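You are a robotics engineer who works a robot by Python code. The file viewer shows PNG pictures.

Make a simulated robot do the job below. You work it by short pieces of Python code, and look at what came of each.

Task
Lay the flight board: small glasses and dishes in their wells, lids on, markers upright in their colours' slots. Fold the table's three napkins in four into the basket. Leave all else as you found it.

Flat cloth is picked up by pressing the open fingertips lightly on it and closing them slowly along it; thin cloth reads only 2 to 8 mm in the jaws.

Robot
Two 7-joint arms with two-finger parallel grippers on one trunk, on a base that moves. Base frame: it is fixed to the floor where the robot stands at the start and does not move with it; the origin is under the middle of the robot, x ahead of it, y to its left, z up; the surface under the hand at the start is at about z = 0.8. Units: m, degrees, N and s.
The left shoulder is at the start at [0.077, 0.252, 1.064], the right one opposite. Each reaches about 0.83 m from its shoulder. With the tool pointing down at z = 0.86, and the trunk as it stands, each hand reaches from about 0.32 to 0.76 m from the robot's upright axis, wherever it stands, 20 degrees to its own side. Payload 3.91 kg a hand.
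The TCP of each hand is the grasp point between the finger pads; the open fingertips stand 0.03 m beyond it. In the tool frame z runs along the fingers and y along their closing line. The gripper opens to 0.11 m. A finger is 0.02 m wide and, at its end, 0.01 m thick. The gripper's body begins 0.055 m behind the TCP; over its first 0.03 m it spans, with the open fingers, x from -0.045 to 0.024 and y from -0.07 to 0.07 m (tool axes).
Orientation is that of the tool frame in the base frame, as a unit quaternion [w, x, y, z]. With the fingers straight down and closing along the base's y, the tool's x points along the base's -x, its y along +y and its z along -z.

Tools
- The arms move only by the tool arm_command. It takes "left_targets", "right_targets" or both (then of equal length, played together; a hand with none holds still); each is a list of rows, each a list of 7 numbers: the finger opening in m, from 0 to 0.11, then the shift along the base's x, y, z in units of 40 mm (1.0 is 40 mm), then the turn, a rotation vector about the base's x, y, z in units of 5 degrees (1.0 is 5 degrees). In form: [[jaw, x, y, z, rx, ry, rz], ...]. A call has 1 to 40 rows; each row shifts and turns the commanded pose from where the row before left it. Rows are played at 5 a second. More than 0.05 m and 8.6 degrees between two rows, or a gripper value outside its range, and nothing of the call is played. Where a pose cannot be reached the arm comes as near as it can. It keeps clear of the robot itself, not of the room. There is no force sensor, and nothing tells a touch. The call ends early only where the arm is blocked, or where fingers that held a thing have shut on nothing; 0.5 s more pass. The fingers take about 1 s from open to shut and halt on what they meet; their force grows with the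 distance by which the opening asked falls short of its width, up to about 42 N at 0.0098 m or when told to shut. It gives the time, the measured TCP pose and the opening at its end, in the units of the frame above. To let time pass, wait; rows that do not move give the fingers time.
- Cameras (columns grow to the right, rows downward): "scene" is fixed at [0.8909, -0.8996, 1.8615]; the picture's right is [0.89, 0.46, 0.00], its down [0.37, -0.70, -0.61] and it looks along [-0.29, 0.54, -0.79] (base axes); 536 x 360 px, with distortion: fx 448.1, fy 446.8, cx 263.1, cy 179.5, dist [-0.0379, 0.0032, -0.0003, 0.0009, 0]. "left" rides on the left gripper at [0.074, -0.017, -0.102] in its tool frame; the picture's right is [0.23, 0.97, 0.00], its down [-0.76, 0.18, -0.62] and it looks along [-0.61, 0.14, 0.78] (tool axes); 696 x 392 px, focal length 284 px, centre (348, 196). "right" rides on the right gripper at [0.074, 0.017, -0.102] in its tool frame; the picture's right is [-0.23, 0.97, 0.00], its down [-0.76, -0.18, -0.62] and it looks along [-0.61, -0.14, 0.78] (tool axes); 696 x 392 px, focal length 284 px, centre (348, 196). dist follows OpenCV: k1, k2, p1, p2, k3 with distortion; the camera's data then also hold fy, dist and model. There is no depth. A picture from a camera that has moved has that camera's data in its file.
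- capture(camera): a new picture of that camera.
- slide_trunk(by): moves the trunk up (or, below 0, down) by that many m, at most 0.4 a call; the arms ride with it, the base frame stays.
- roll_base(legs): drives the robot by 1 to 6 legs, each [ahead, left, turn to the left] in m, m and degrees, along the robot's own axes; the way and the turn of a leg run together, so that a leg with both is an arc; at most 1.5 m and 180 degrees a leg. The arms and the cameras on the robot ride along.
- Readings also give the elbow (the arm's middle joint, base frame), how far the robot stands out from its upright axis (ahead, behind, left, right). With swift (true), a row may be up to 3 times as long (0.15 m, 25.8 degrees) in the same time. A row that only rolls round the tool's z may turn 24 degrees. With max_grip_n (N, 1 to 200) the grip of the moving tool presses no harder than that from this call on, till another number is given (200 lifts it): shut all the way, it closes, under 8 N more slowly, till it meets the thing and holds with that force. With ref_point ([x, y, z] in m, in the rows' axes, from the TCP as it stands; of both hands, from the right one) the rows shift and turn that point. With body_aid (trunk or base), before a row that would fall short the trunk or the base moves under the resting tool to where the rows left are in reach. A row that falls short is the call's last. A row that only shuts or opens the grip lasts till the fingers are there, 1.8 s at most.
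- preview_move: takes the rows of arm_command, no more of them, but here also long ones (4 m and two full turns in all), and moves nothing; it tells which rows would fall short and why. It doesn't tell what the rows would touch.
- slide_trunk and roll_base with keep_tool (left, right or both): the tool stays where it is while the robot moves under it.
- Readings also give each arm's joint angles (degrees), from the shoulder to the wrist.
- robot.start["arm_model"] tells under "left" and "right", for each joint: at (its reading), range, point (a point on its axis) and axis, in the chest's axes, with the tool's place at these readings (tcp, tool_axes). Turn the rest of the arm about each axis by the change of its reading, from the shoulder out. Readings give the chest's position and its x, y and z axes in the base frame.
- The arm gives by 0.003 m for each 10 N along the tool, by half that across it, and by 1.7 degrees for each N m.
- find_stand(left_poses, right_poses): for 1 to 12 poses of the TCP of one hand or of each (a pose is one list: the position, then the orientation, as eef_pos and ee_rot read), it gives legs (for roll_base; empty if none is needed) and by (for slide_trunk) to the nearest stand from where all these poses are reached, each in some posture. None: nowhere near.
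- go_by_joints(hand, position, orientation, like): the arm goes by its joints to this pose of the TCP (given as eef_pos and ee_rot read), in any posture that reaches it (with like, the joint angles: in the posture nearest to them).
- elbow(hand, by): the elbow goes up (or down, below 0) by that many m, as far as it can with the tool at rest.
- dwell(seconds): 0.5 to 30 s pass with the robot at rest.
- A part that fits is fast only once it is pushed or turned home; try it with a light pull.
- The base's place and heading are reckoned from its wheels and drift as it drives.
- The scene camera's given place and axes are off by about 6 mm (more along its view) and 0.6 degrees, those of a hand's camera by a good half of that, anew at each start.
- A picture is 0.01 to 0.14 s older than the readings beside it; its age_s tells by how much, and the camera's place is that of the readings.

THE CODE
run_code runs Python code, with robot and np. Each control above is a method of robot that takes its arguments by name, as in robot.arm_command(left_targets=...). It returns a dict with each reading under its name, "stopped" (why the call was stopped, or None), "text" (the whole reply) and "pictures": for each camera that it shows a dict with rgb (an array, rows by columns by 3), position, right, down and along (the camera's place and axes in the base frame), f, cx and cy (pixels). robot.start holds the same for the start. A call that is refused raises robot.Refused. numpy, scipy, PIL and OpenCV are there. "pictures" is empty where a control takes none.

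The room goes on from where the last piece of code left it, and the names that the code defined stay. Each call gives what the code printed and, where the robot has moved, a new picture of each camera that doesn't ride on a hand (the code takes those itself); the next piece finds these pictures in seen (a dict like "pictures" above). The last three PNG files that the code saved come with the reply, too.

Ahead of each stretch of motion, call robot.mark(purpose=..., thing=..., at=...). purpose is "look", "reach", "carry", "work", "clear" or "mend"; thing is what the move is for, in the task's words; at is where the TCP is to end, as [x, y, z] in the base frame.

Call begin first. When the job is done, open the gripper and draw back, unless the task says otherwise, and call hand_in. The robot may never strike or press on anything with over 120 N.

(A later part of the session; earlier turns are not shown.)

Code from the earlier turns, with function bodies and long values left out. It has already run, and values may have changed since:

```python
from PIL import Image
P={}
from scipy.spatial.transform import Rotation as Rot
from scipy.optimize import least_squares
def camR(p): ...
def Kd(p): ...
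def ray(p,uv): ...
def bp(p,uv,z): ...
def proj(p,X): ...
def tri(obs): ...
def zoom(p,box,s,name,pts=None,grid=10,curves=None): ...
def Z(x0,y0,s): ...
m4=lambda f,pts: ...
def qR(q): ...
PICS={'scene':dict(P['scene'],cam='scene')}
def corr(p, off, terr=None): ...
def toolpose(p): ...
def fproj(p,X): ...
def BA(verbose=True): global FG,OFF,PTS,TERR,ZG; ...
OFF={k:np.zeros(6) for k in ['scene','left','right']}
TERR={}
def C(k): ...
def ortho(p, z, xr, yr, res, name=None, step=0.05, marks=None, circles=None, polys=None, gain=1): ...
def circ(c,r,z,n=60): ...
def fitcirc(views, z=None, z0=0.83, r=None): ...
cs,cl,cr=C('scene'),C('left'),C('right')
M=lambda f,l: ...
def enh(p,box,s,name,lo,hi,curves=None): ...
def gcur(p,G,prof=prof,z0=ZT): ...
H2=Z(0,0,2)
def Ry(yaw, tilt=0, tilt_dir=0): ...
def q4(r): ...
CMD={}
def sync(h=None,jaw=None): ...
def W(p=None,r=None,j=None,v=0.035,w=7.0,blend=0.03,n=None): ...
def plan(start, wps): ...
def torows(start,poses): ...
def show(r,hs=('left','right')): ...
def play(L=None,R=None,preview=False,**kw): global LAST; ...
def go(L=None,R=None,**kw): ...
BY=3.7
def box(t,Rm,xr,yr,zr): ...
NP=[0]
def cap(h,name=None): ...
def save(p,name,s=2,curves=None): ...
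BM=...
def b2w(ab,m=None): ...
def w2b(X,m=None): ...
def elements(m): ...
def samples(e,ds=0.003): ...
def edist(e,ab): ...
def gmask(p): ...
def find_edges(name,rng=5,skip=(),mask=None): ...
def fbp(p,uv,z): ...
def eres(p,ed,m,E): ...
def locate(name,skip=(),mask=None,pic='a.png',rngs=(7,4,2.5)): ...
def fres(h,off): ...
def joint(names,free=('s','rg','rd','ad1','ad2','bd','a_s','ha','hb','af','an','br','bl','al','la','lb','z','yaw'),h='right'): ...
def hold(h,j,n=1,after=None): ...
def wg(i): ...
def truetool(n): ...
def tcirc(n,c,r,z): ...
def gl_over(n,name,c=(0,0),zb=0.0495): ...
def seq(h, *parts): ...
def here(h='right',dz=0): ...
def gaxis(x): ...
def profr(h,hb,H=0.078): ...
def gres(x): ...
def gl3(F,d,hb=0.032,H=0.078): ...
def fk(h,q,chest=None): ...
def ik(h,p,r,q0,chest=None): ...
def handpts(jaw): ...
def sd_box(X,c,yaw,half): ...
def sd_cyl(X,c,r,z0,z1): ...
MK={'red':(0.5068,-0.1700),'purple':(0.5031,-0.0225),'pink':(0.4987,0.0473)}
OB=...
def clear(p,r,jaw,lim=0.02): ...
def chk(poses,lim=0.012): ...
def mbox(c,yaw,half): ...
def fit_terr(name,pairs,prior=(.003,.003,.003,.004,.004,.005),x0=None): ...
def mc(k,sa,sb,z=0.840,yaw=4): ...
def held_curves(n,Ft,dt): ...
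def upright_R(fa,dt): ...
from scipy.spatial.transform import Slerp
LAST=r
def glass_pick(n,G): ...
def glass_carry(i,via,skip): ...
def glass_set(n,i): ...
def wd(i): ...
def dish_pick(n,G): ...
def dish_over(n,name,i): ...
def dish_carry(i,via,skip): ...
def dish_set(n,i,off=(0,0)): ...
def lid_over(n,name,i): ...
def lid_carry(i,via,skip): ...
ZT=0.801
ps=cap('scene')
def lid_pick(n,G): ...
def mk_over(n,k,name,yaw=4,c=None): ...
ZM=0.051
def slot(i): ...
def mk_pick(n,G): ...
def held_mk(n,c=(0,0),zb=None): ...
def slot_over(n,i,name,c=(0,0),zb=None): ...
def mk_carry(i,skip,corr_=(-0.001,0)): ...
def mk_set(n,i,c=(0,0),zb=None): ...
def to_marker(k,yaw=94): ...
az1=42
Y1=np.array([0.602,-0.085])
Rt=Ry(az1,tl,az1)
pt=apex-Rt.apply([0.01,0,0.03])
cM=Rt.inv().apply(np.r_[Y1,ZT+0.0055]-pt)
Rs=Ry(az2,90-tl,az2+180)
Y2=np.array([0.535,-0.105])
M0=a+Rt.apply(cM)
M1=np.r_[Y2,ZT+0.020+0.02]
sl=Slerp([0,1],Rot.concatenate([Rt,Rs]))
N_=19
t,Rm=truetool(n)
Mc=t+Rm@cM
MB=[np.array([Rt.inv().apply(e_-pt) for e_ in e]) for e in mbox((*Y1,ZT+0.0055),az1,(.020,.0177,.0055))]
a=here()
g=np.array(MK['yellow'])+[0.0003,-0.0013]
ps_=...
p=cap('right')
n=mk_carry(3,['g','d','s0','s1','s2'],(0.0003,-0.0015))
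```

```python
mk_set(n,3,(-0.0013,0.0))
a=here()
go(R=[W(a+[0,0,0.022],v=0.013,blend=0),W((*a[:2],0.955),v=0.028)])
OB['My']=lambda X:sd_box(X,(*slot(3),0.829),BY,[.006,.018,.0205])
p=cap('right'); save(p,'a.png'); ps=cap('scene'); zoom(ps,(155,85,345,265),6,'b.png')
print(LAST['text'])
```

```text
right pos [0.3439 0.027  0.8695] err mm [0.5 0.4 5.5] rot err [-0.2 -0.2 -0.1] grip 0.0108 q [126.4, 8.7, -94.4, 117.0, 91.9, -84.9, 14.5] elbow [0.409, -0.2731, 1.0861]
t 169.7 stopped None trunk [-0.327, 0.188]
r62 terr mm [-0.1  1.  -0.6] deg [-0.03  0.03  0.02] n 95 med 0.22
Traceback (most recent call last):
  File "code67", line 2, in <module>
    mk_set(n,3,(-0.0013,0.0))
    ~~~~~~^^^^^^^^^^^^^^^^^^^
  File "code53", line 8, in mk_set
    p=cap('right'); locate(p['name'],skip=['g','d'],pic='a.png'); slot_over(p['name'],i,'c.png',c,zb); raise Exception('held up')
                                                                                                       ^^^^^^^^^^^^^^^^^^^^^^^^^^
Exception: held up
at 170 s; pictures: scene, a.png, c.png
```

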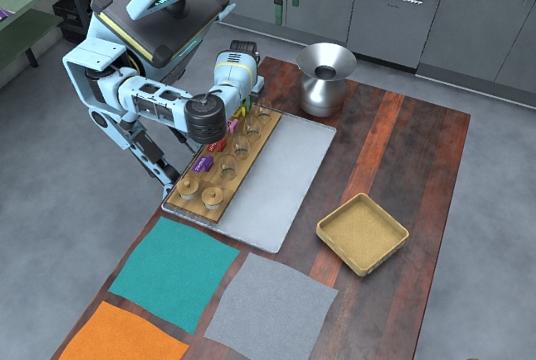

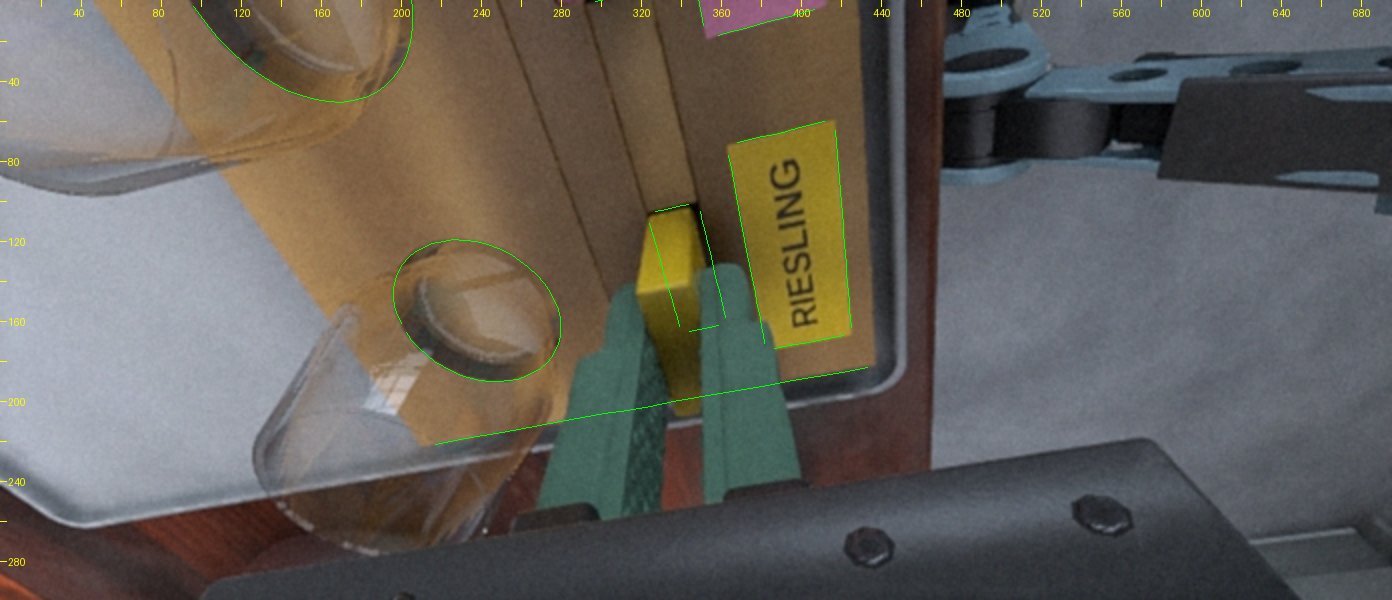

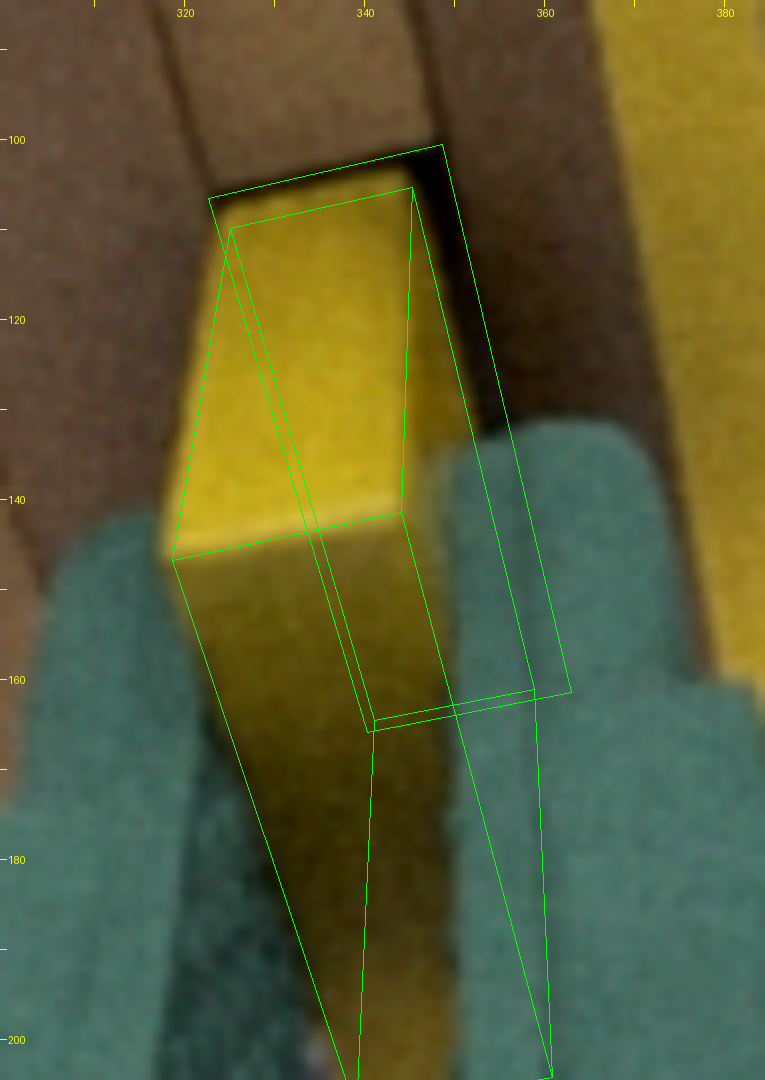

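```python
a=here()+[-0.0008,-0.0001,0]
robot.mark(purpose='mend',thing='yellow marker',at=[*a[:2],0.861])
go(R=[W((*(a[:2]+[0.0004,0]),0.8703),v=0.004,blend=0),W((*a[:2],0.8705),n=1,blend=0),W((*a[:2],0.8640),v=0.003)])
p=cap('right'); n=p['name']; m=np.zeros((392,696),bool); m[100:,315:365]=True; locate(n,skip=['g','d','s0','s1','s2'],pic=None,mask=m); slot_over(n,3,'c.png')
t,Rm=truetool(n); print(t+Rm@[0,0,ZM],slot(3))
```

```text
right pos [0.3429 0.0263 0.8649] err mm [ 0.3 -0.2  0.9] rot err [-0.2 -0.  -0.1] grip 0.0108 q [125.9, 8.7, -94.7, 117.1, 91.5, -84.8, 14.6] elbow [0.41, -0.273, 1.0829]
t 171.0 stopped None trunk [-0.327, 0.188]
r63 terr mm [-0.1  1.1 -0.9] deg [-0.03 -0.03  0.02] n 86 med 0.2
[0.3424 0.0263 0.8133] [0.3425 0.0278]
at 171 s; pictures: scene, c.png
```

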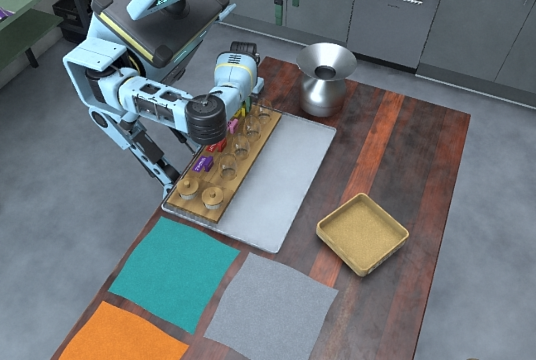

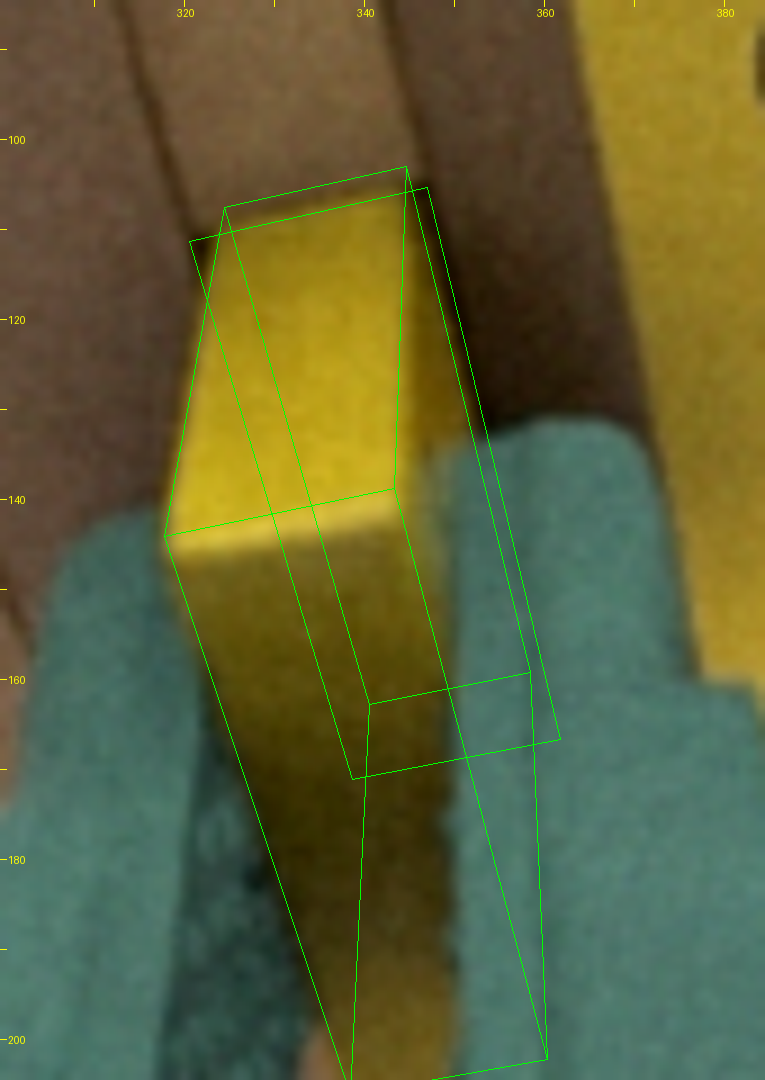

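```python
robot.mark(purpose='carry',thing='yellow marker',at=[*a[:2],0.861])
go(R=[W((*a[:2],0.8588),v=0.003)])
assert LAST['right_eef_pos'][2]<0.8625
robot.mark(purpose='clear',thing='yellow marker',at=[*a[:2],0.96])
play(R=seq('right',0.021,[W((*a[:2],0.882),v=0.013,blend=0),W((*a[:2],0.96),v=0.028)]))
p=cap('right'); save(p,'a.png'); ps=cap('scene'); zoom(ps,(155,85,345,265),6,'b.png')
save(C('r17'),'c.png')
print(LAST['text'])
```

```text
right pos [0.3428 0.0265 0.8596] err mm [ 0.2 -0.   0.8] rot err [-0.2 -0.  -0.1] grip 0.0108 q [125.4, 8.7, -95.2, 117.1, 90.7, -84.5, 14.7] elbow [0.4098, -0.273, 1.0801]
t 171.7 stopped None trunk [-0.327, 0.188]
right pos [0.3431 0.0265 0.961 ] err mm [ 0.5 -0.   1. ] rot err [-0.2 -0.  -0.1] grip 0.0208 q [134.8, 9.3, -84.9, 115.0, 104.2, -91.3, 12.9] elbow [0.402, -0.276, 1.1368]
t 173.6 stopped None trunk [-0.327, 0.188]
t: 173.6
left_eef_pos: [0.3702, 0.2603, 1.09]
left_ee_rot: [-0.004, -0.001, 1.0, 0.002]
left_grip_width: 0.11
left_joint angles: [154.7, 58.3, -85.3, 121.3, -56.9, 107.9, -110.9]
left_elbow: [0.244, 0.5189, 1.1719]
right_eef_pos: [0.3431, 0.0265, 0.961]
right_ee_rot: [0.001, 0.728, -0.685, 0.001]
right_grip_width: 0.0208
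right_joint angles: [134.8, 9.3, -84.9, 115.0, 104.2, -91.3, 12.9]
right_elbow: [0.402, -0.276, 1.1368]
right joints allow a turn about the tool's z of: [170.0, -180.0]
trunk travel left (down, up): [-0.327, 0.188]
robot x, y, heading: [0.0031, -0.0017, 0.1]
stands out: [0.47, 0.31, 0.59, 0.34]
chest position: [0.06, 0.0001, 1.0729]
chest axes: [[0.8458, 0.0, -0.5334], [0.0, 1.0, 0.0], [0.5334, 0.0, 0.8458]]
at 174 s; pictures: scene, a.png, b.png, c.png
```

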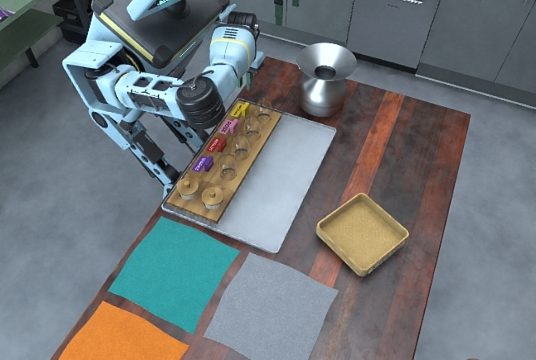

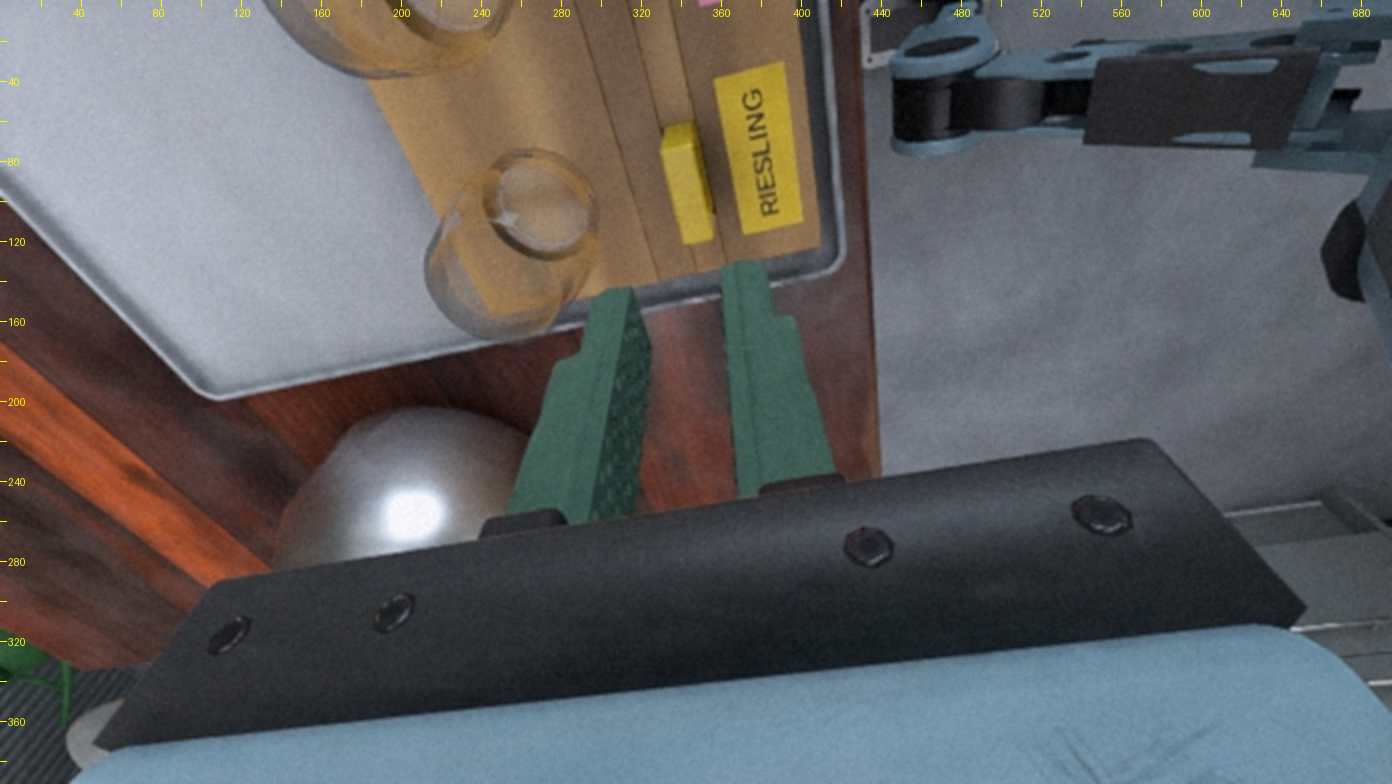

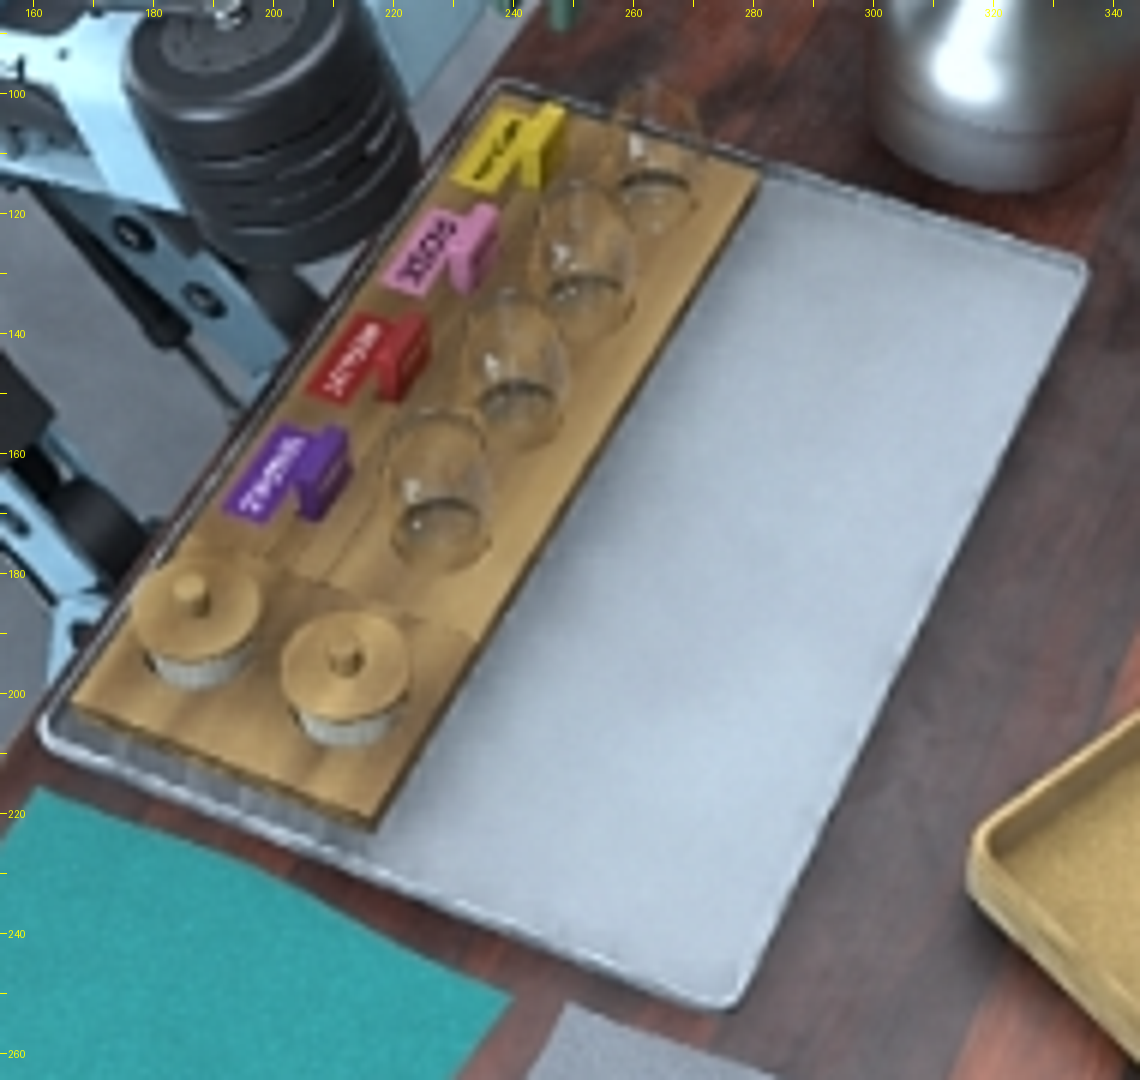

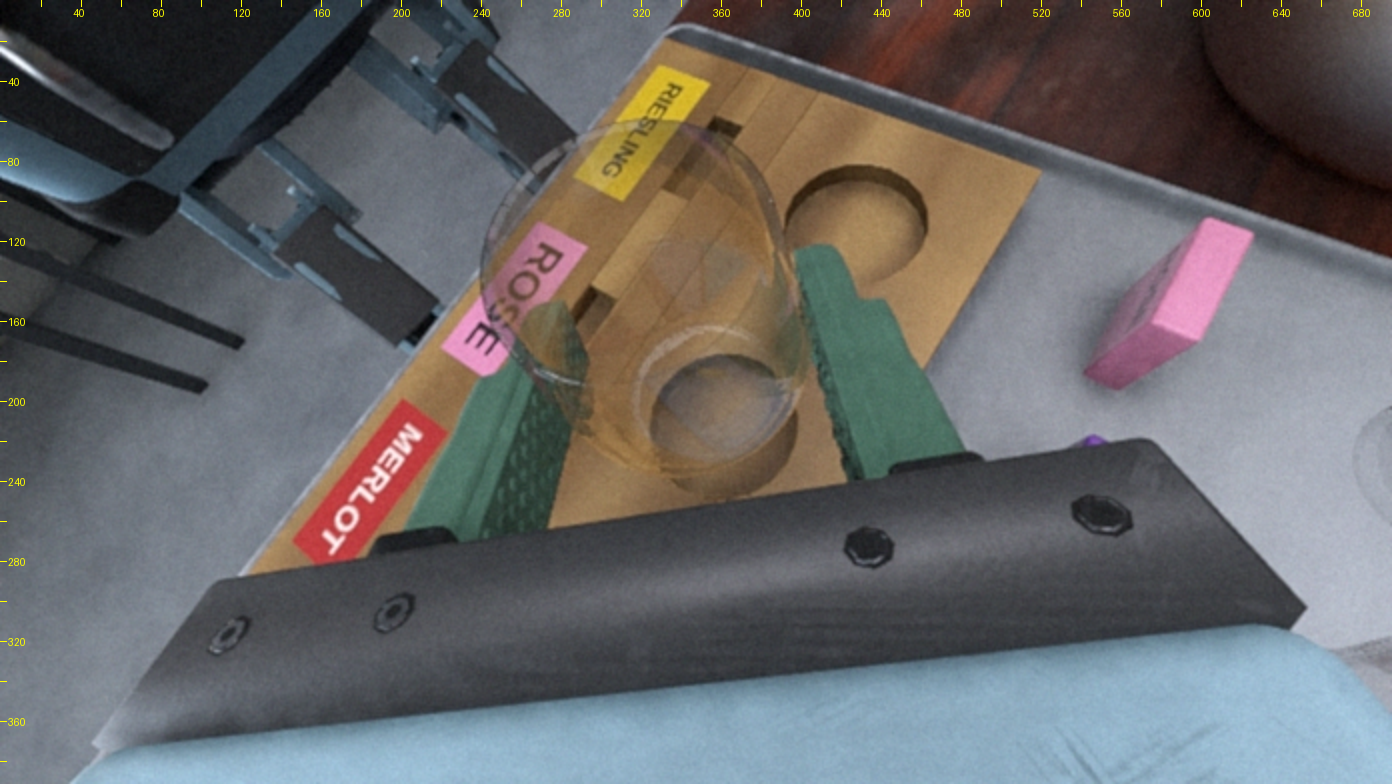

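```python
print('left knee',tri([(C('r46'),H2(968,245)),(C('r49'),H2(962,316)),(C('r52'),H2(968,162)),(C('r61'),H2(975,60))]))
def pose(p,r): return [float(v) for v in list(p)+q4(r)]
zt=0.826
tests={
'teal':([pose((0.34,-0.44,zt),Ry(0)),pose((0.57,-0.43,zt),Ry(0))],[pose((0.35,-0.66,zt),Ry(0)),pose((0.58,-0.655,zt),Ry(0))]),
'grey':([pose((0.61,-0.42,zt),Ry(0)),pose((0.845,-0.415,zt),Ry(0))],[pose((0.62,-0.65,zt),Ry(0)),pose((0.855,-0.64,zt),Ry(0))]),
'grey tilt':([pose((0.61,-0.42,zt),Ry(0)),pose((0.835,-0.415,zt),Ry(0,20,0))],[pose((0.62,-0.65,zt),Ry(0)),pose((0.845,-0.64,zt),Ry(0,20,0))]),
}
for k,(l,r_) in tests.items(): print(k,robot.find_stand(left_poses=l,right_poses=r_)['text'])
print('basket L',robot.find_stand(left_poses=[pose((0.84,-0.226,0.85),Ry(0))])['text'])
zoom(P['scene'],(20,0,280,230),5,'a.png')
```

```text
left knee (array([0.1092, 0.0719, 0.4197]), [array([-0.8, -0.2]), array([-0.1,  0.3]), array([ 0.3, -0.6]), array([1. , 0.3])])
teal legs: [[0.15, -0.3, 0.0], [0.0, 0.0, -15.0]]
by: 0.1
grey legs: [[0.3, -0.6, 0.0]]
by: 0.1
grey tilt legs: [[0.225, -0.525, 0.0]]
by: 0.0
basket L legs: [[0.15, -0.3, 0.0], [0.0, 0.0, -30.0]]
by: 0.0
at 174 s; pictures: scene, a.png
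```

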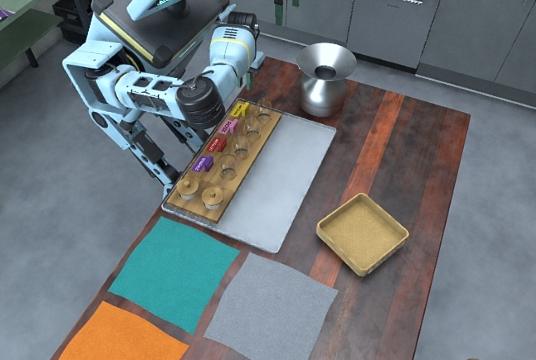

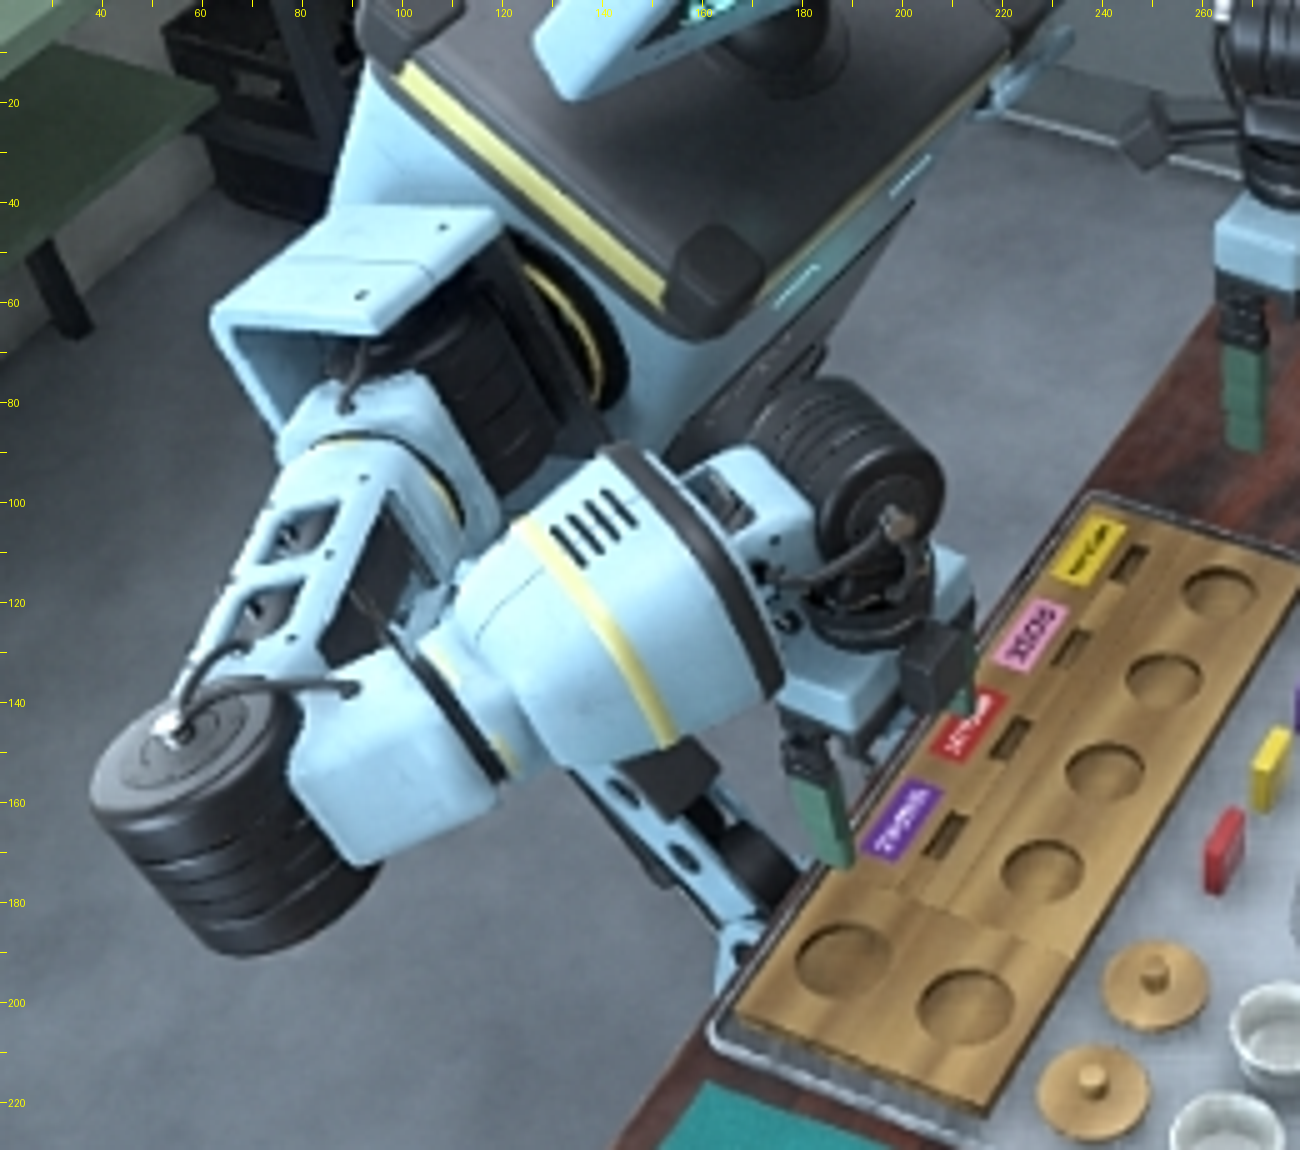

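```python
n64=p['name']
print('chest corner',tri([(C(n64),H2(1322,255)),(C('r46'),H2(1323,520))]))
print('chest corner2',tri([(C('r17'),H2(135,232)),(C('r59'),H2(-1,-1))]) if 0 else '')
cp=np.array(LAST['chest position']); cA=np.array(LAST['chest axes']).T
q0=np.array([122.,20,-95,60,92,-85,0])
for tilt in (0,15,25,35):
    out=[]
    for y in (0.10,0.0,-0.12,-0.25,-0.35):
        best=0;qq=q0
        for x in np.arange(0.56,0.95,0.01):
            r=Ry(0,tilt,0); qq,e=ik('right',np.array([x,y,0.797])-r.apply([0,0,0.03]),r,qq)
            if e<0.5 and qq[3]>18: best=x
            else: break
        out.append(round(best,2))
    print('tilt',tilt,out)
print(robot.capture(camera='scene').keys())
```

```text
chest corner (array([-0.0509,  0.183 ,  0.7045]), [array([ 0.6, -0.1]), array([-0.6, -0.1])])
chest corner2 
tilt 0 [np.float64(0.6), np.float64(0.66), np.float64(0.7), np.float64(0.71), np.float64(0.7)]
tilt 15 [np.float64(0.66), np.float64(0.72), np.float64(0.75), np.float64(0.77), np.float64(0.76)]
tilt 25 [np.float64(0.7), np.float64(0.75), np.float64(0.79), np.float64(0.8), np.float64(0.8)]
tilt 35 [np.float64(0.73), np.float64(0.78), np.float64(0.82), np.float64(0.83), np.float64(0.83)]
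dict_keys(['stopped', 'text', 'taken', 'pictures'])
at 174 s; pictures: none, as the robot has not moved
```

```python
print(bp(cs,np.array([(0,359),(0,250),(50,355),(0,120),(100,250)]),0.0))
ims=[]
for k in ['scene','right','r17','r36']:
    ortho(C(k),0.0,(-0.8,0.7),(-1.4,0.4),0.003,'t.png',step=0.2,polys=[[(-0.31,0.3),(0.2,0.3),(0.2,-1.15),(-0.31,-1.15)]]); ims.append(np.array(Image.open('t.png')))
Image.fromarray(np.vstack([np.hstack(ims[:2]),np.hstack(ims[2:])])).save('a.png')
```

```text
[[-0.2778 -0.9498  0.    ]
 [-0.6631 -0.5902  0.    ]
 [-0.109  -0.8392  0.    ]
 [-1.3374  0.027   0.    ]
 [-0.2436 -0.3647  0.    ]]
at 174 s; pictures: t.png, a.png
```

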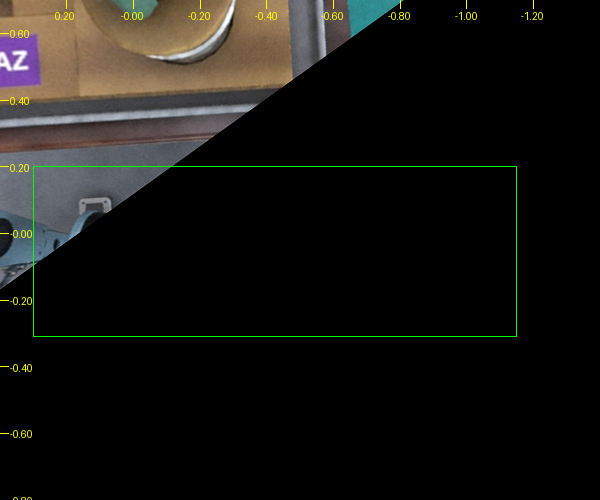

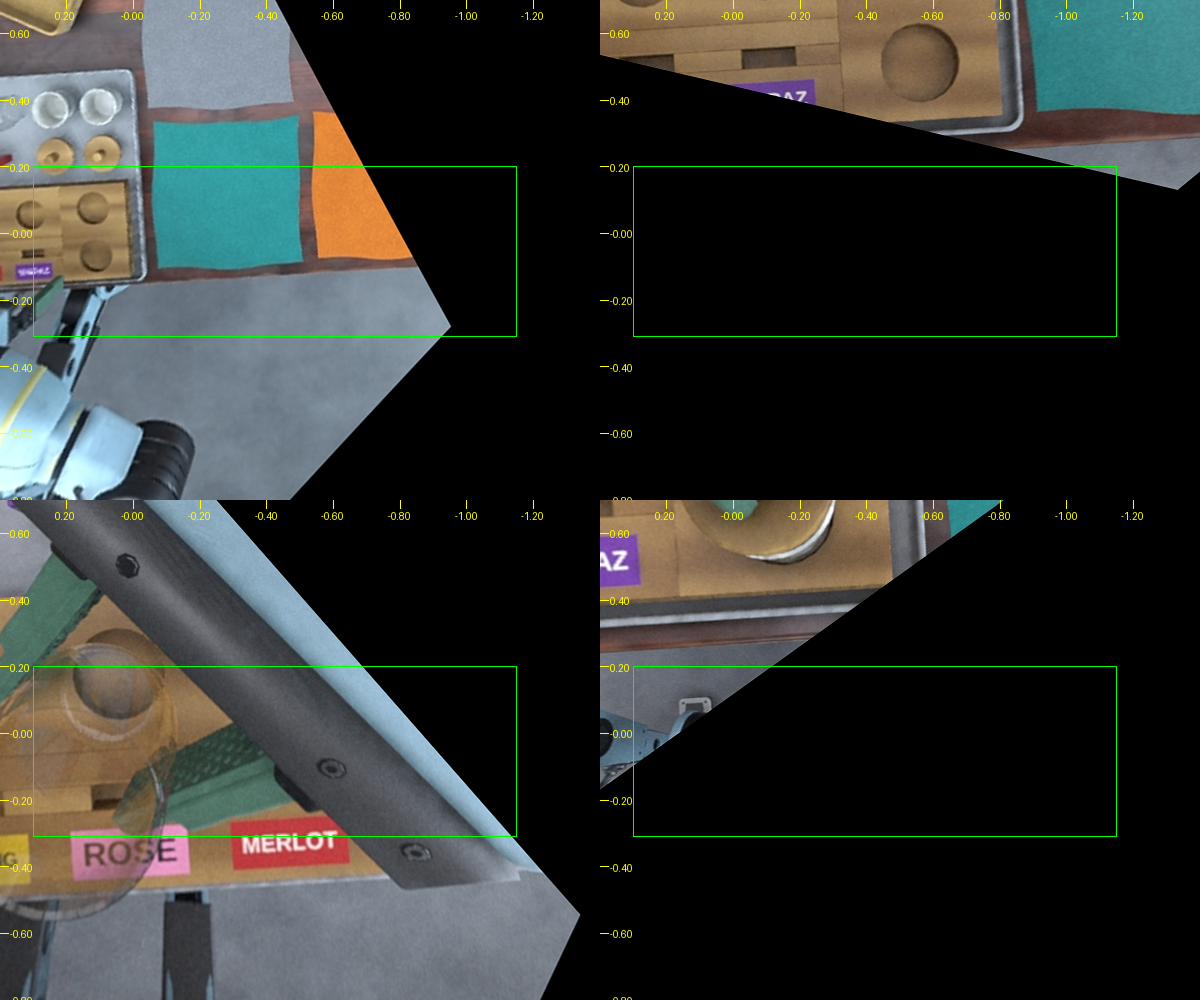

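```python
def test(bx,tilt,dy=0.0):
    # poses relative to a base at (bx,-0.55-dy)
    Lw=[W((0.335-bx,0.105+dy,0.95),Ry(-88)),W((0.335-bx,0.105+dy,0.826)),W((0.45-bx,0.108+dy,0.94)),W(np.array([0.585-bx,0.11+dy,0.805])-Ry(-88,tilt,182).apply([0,0,.03]),Ry(-88,tilt,182))]
    Rw=[W((0.345-bx,-0.105+dy,0.95),Ry(92)),W((0.345-bx,-0.105+dy,0.826)),W((0.46-bx,-0.10+dy,0.94)),W(np.array([0.595-bx,-0.10+dy,0.805])-Ry(92,tilt,182).apply([0,0,.03]),Ry(92,tilt,182))]
    out={}
    for h,ws in(('left',Lw),('right',Rw)):
        r=CMD[h][1]; poses=[]
        for w in ws:
            r=w['r'] if w['r'] is not None else r; poses.append((w['p'],r,0.04))
        out[h+'_targets']=torows(CMD[h],poses)
    print(bx,tilt,dy,robot.preview_move(**out)['text'])
for bx,tilt,dy in[(0,0,0),(0,25,0),(0.03,30,0),(0.05,40,0),(0.03,20,0.14),(0.03,20,-0.14)]: test(bx,tilt,dy)
```

```text
0 0 0 left hand would fall short: row 3, 4 (row 3: joint 7 at its end (1 is at the shoulder); short by 0.111 m and 1.0 degrees; another posture of the arm reaches the last pose; with body_aid the robot looks for a place from which the rows are in reach)
0 25 0 left hand would fall short: row 3, 4 (row 3: joint 7 at its end (1 is at the shoulder); short by 0.111 m and 1.0 degrees; another posture of the arm reaches the last pose; with body_aid the robot looks for a place from which the rows are in reach)
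0.03 30 0 left hand would fall short: row 3, 4 (row 3: joint 7 at its end (1 is at the shoulder); short by 0.07 m and 0.0 degrees; another posture of the arm reaches the last pose; with body_aid the robot looks for a place from which the rows are in reach)
0.05 40 0 left hand would fall short: row 3, 4 (row 3: joint 7 at its end (1 is at the shoulder); short by 0.032 m and 1.0 degrees; another posture of the arm reaches the last pose; with body_aid the robot looks for a place from which the rows are in reach)
0.03 20 0.14 left hand would fall short: row 1, 2, 3, 4 (row 1: joint 4, 7 at its end (1 is at the shoulder); short by 0.02 m and 11.0 degrees; another posture of the arm reaches the last pose; with body_aid the robot looks for a place from which the rows are in reach)
0.03 20 -0.14 left hand would fall short: row 3, 4 (row 3: joint 7 at its end (1 is at the shoulder); short by 0.008 m and 1.0 degrees; another posture of the arm reaches the last pose; with body_aid the robot looks for a place from which the rows are in reach)
right hand would fall short: row 1, 2 (row 1: joint 4 at its end (1 is at the shoulder); short by 0.025 m and 0.0 degrees; another posture of the arm reaches the last pose; with body_aid the robot looks for a place from which the rows are in reach)
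at 174 s; pictures: scene
```

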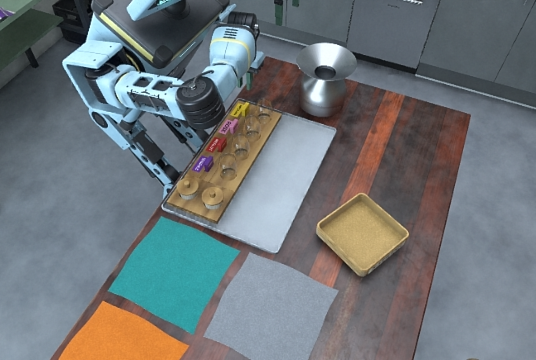

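```python
def pv(Lp=None,Rp=None):
    out={}
    for h,ws in(('left',Lp),('right',Rp)):
        if ws: out[h+'_targets']=torows(CMD[h],[(np.array(p_,float),r_,0.04) for p_,r_ in ws])
    return robot.preview_move(**out)['text']
def tip(p,r): return (np.array(p,float)-r.apply([0,0,.03]),r)
def test(bx,tilt,dy=0.0):
    V=Ry(92);T=Ry(92,tilt,182)
    print(bx,tilt,dy,pv([tip((0.335-bx,0.105+dy,0.92),V),tip((0.335-bx,0.105+dy,0.796),V),tip((0.45-bx,0.108+dy,0.91),V),tip((0.585-bx,0.11+dy,0.805),T)],
       [tip((0.345-bx,-0.105+dy,0.92),V),tip((0.345-bx,-0.105+dy,0.796),V),tip((0.46-bx,-0.10+dy,0.91),V),tip((0.595-bx,-0.10+dy,0.805),T)]))
for bx,tilt,dy in[(0,0,0),(0,25,0),(0.03,30,0),(0.05,40,0),(0.0,15,0.14),(0.0,15,-0.14)]: test(bx,tilt,dy)
```

```text
0 0 0 every row is in reach
0 25 0 every row is in reach
0.03 30 0 every row is in reach
0.05 40 0 every row is in reach
0.0 15 0.14 right hand would fall short: row 4 (row 4: the arm is stretched; short by 0.011 m and 1.0 degrees; the last pose is in reach with the trunk moved by -0.25 m; with body_aid the robot looks for a place from which the rows are in reach)
0.0 15 -0.14 every row is in reach
at 174 s; pictures: scene
```

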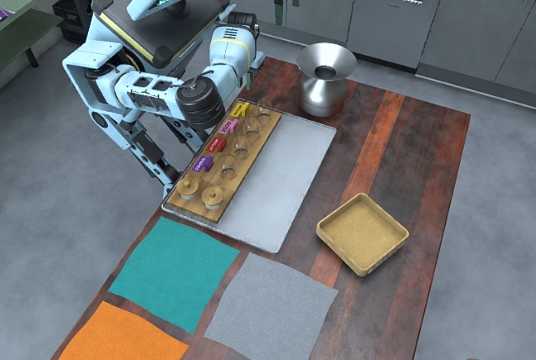

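```python
robot.mark(purpose='reach',thing='teal napkin',at=[0.345,-0.655,0.826])
r=robot.roll_base(legs=[[0.032,-0.548,0.0]]); LAST=r; print(r['text']); sync()
```

```text
t: 179.0
left_eef_pos: [0.4024, -0.2971, 1.09]
left_ee_rot: [-0.004, -0.004, 1.0, 0.002]
left_grip_width: 0.11
left_joint angles: [154.7, 58.3, -85.3, 121.3, -56.9, 107.9, -110.9]
left_elbow: [0.2749, -0.039, 1.172]
right_eef_pos: [0.3771, -0.5312, 0.9606]
right_ee_rot: [0.001, 0.731, -0.683, 0.001]
right_grip_width: 0.0208
right_joint angles: [134.7, 9.2, -84.9, 114.9, 104.2, -91.2, 12.9]
right_elbow: [0.4379, -0.834, 1.137]
trunk travel left (down, up): [-0.325, 0.189]
robot x, y, heading: [0.0353, -0.5589, 0.4]
stands out: [0.47, 0.31, 0.59, 0.34]
chest position: [0.0943, -0.5597, 1.0732]
chest axes: [[0.8459, 0.0059, -0.5334], [-0.0072, 1.0, -0.0004], [0.5333, 0.0042, 0.8459]]
at 179 s; pictures: scene
```

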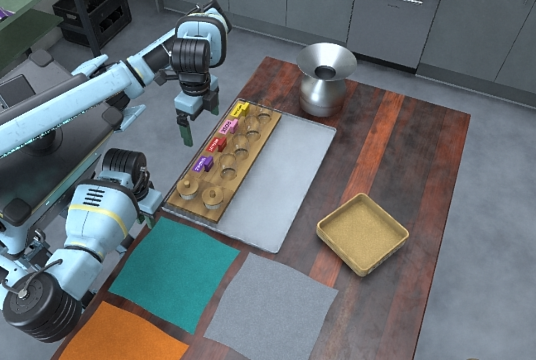

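```python
pl=cap('left'); pr=cap('right'); nl,nr=pl['name'],pr['name']
save(pr,'b.png'); 
TERR[nl]=np.zeros(6); save(pl,'a.png',curves=[fproj(pl,b2w(samples(e)[0])) for e in elements(BM).values()])
```

```text
at 179 s; pictures: b.png, a.png
```

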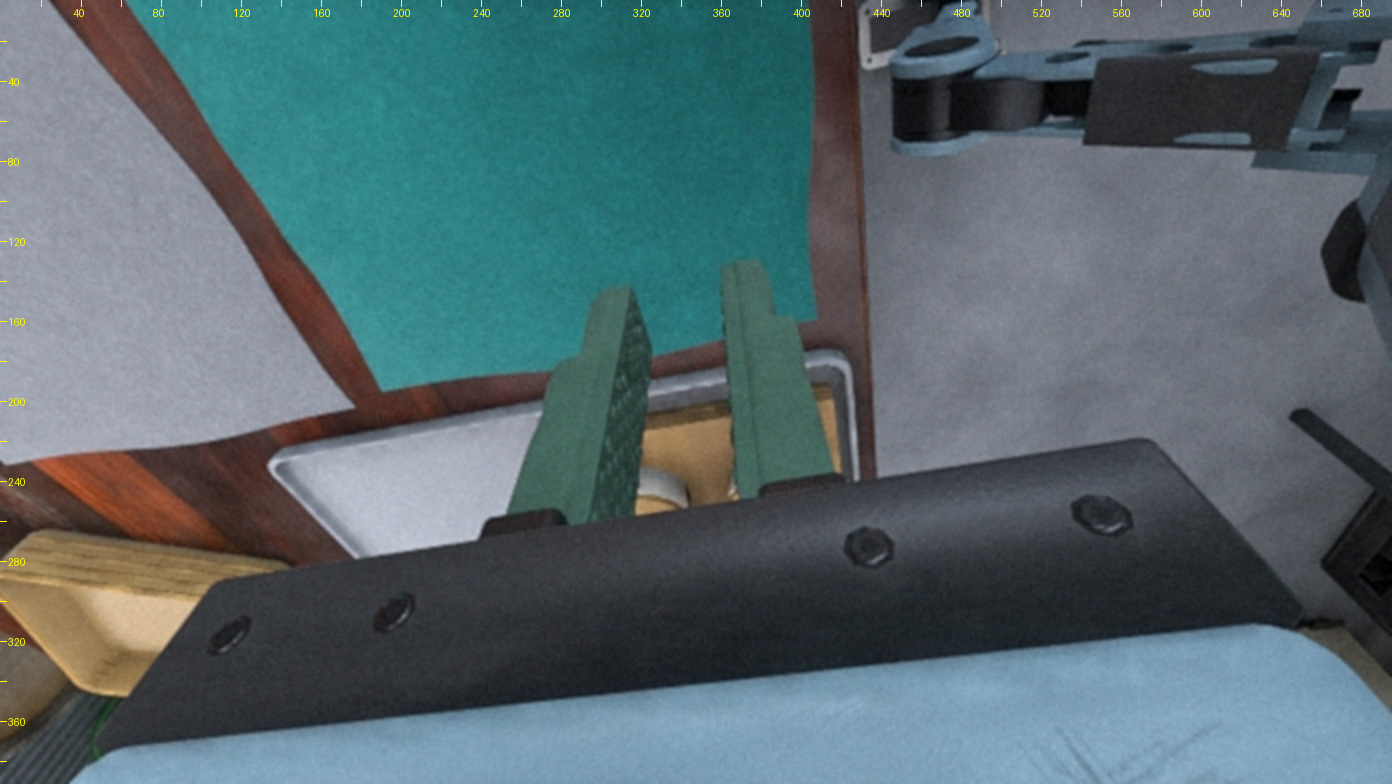

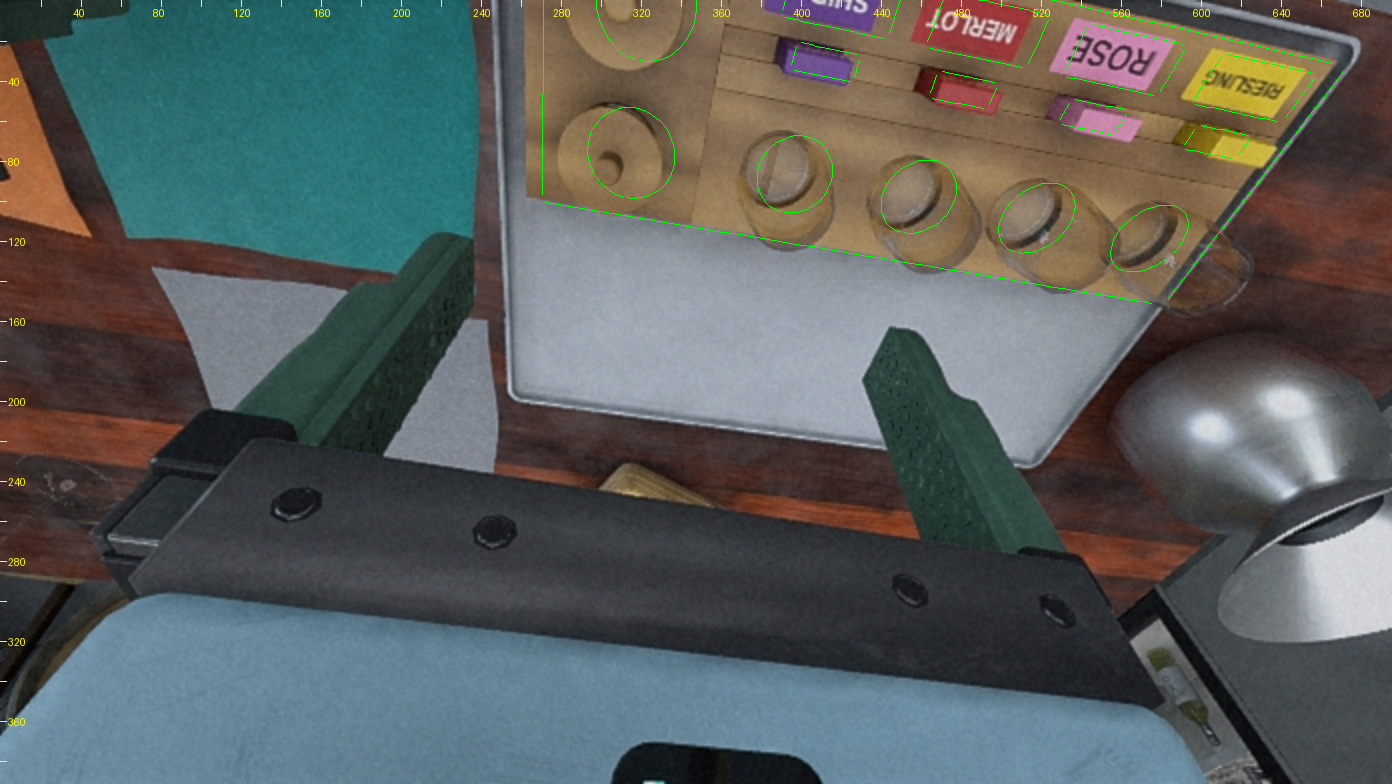

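```python
DR=np.zeros(3); PIV=np.array([0.035,-0.559,0])
def Rd(): return Rot.from_euler('z',DR[2])
def o2w(p): return Rd().apply(np.array(p,float)-PIV)+PIV+[DR[0],DR[1],0]
def w2o(p): return Rd().inv().apply(np.array(p,float)-PIV-[DR[0],DR[1],0])+PIV
def pic2w(p):
    q=dict(p)
    if p['cam']!='scene':
        q['position']=o2w(p['position'])
        for k in('right','down','along'): q[k]=Rd().apply(np.array(p[k]))
    return q
RAW={}
def cap(h,name=None):
    p=dict(robot.capture(camera=h)['pictures'][h],cam=h)
    NP[0]+=1; name='%s%d'%(h[0],NP[0]); p['name']=name; RAW[name]=p; PICS[name]=pic2w(p)
    return C(name)
def meas(h): return o2w(LAST[h+'_eef_pos']),Rd()*qR(LAST[h+'_ee_rot'])
def sync(h=None):
    for k in ([h] if h else ['left','right']): CMD[k]=[*meas(k),CMD[k][2]]
def torows(start,poses):
    rows=[];p0,r0=start[0],start[1]; Ri=Rd().inv()
    for p,r,j in poses:
        rows.append([float(np.clip(j,0,0.11))]+list(Ri.apply(p-p0)/0.04)+list(Ri.apply(np.degrees((r*r0.inv()).as_rotvec()))/5)); p0,r0=p,r
    return [[float(a) for a in r] for r in rows]
def show(r,hs=('left','right')):
    for h in hs:
        p_,r_=meas(h); e=p_-CMD[h][0]; er=np.degrees((r_*CMD[h][1].inv()).as_rotvec())
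        print(h,'pos',p_,'err mm',(e*1000).round(1),'rot err',er.round(1),'grip',r[h+'_grip_width'],'q',r[h+'_joint angles'],'elbow',r[h+'_elbow'])
    print('t',r['t'],'stopped',r['stopped'],'trunk',r['trunk travel left (down, up)'])
RAW[nl]=dict(PICS[nl]); RAW[nr]=dict(PICS[nr])
ZTAB=0.797
LM={'b_fr':b2w([BM['af'],BM['br']])[0],'b_fl':b2w([BM['af'],BM['bl']])[0],'b_nl':b2w([BM['an'],BM['bl']])[0],'b_nr':b2w([BM['an'],BM['br']])[0],
    'teal_a':np.array([0.3218,-0.4274,ZTAB]),'teal_b':np.array([0.5739,-0.4183,ZTAB]),'grey_a':np.array([0.5955,-0.4085,ZTAB])}
def fit_drift(items):
    global DR
    def f(x):
        global DR
        DR=x; r=[]
        for nm,k,uv in items:
            q=corr(pic2w(RAW[nm]),OFF[RAW[nm]['cam']]); X=LM[k] if isinstance(k,str) else np.array(k)
            r.append(fproj(q,X)[0]-uv)
        return np.concatenate(r)
    s=least_squares(f,DR,x_scale=0.003); DR=s.x
    for nm in set(i[0] for i in items): PICS[nm]=pic2w(RAW[nm])
    print('drift',DR[:2]*1000,np.degrees(DR[2]),s.fun.round(1))
fit_drift([(nl,'b_fr',H2(526,197)),(nl,'b_nl',H2(1337,58)),(nl,'grey_a',H2(487,320)),(nr,'teal_a',H2(816,319)),(nr,'teal_b',H2(383,392)),(nr,'grey_a',H2(356,408)),(nr,'b_nr',H2(833,385))])
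TERR.pop(nl,None); locate(nl,skip=['g','d','s'],pic='a.png'); sync()
pl=C(nl); print('grey/teal/orange',bp(pl,np.array(M(H2,[(151,267),(127,238),(93,237)])),ZTAB))
print('big glass',bp(pl,H2(55,490),0.80),bp(pl,H2(55,490),0.85))
enh(pl,(0,190,110,310),9,'b.png',20,150)
```

```text
drift [-3.285  17.0679] -0.5645279385708328 [-1.6  1.5 -2.8 -1.8  0.   2.3  1.5 -1.7  0.3 -0.1  1.3  0.6  0.5  4.6]
l66 terr mm [-2.2 -0.6  0.5] deg [-0.43 -0.74  0.55] n 270 med 0.04
grey/teal/orange [[ 0.6089 -0.6604  0.797 ]
 [ 0.5872 -0.6695  0.797 ]
 [ 0.5922 -0.6936  0.797 ]]
big glass [ 0.9104 -0.8441  0.8   ] [ 0.8353 -0.7747  0.85  ]
at 179 s; pictures: a.png, b.png
```

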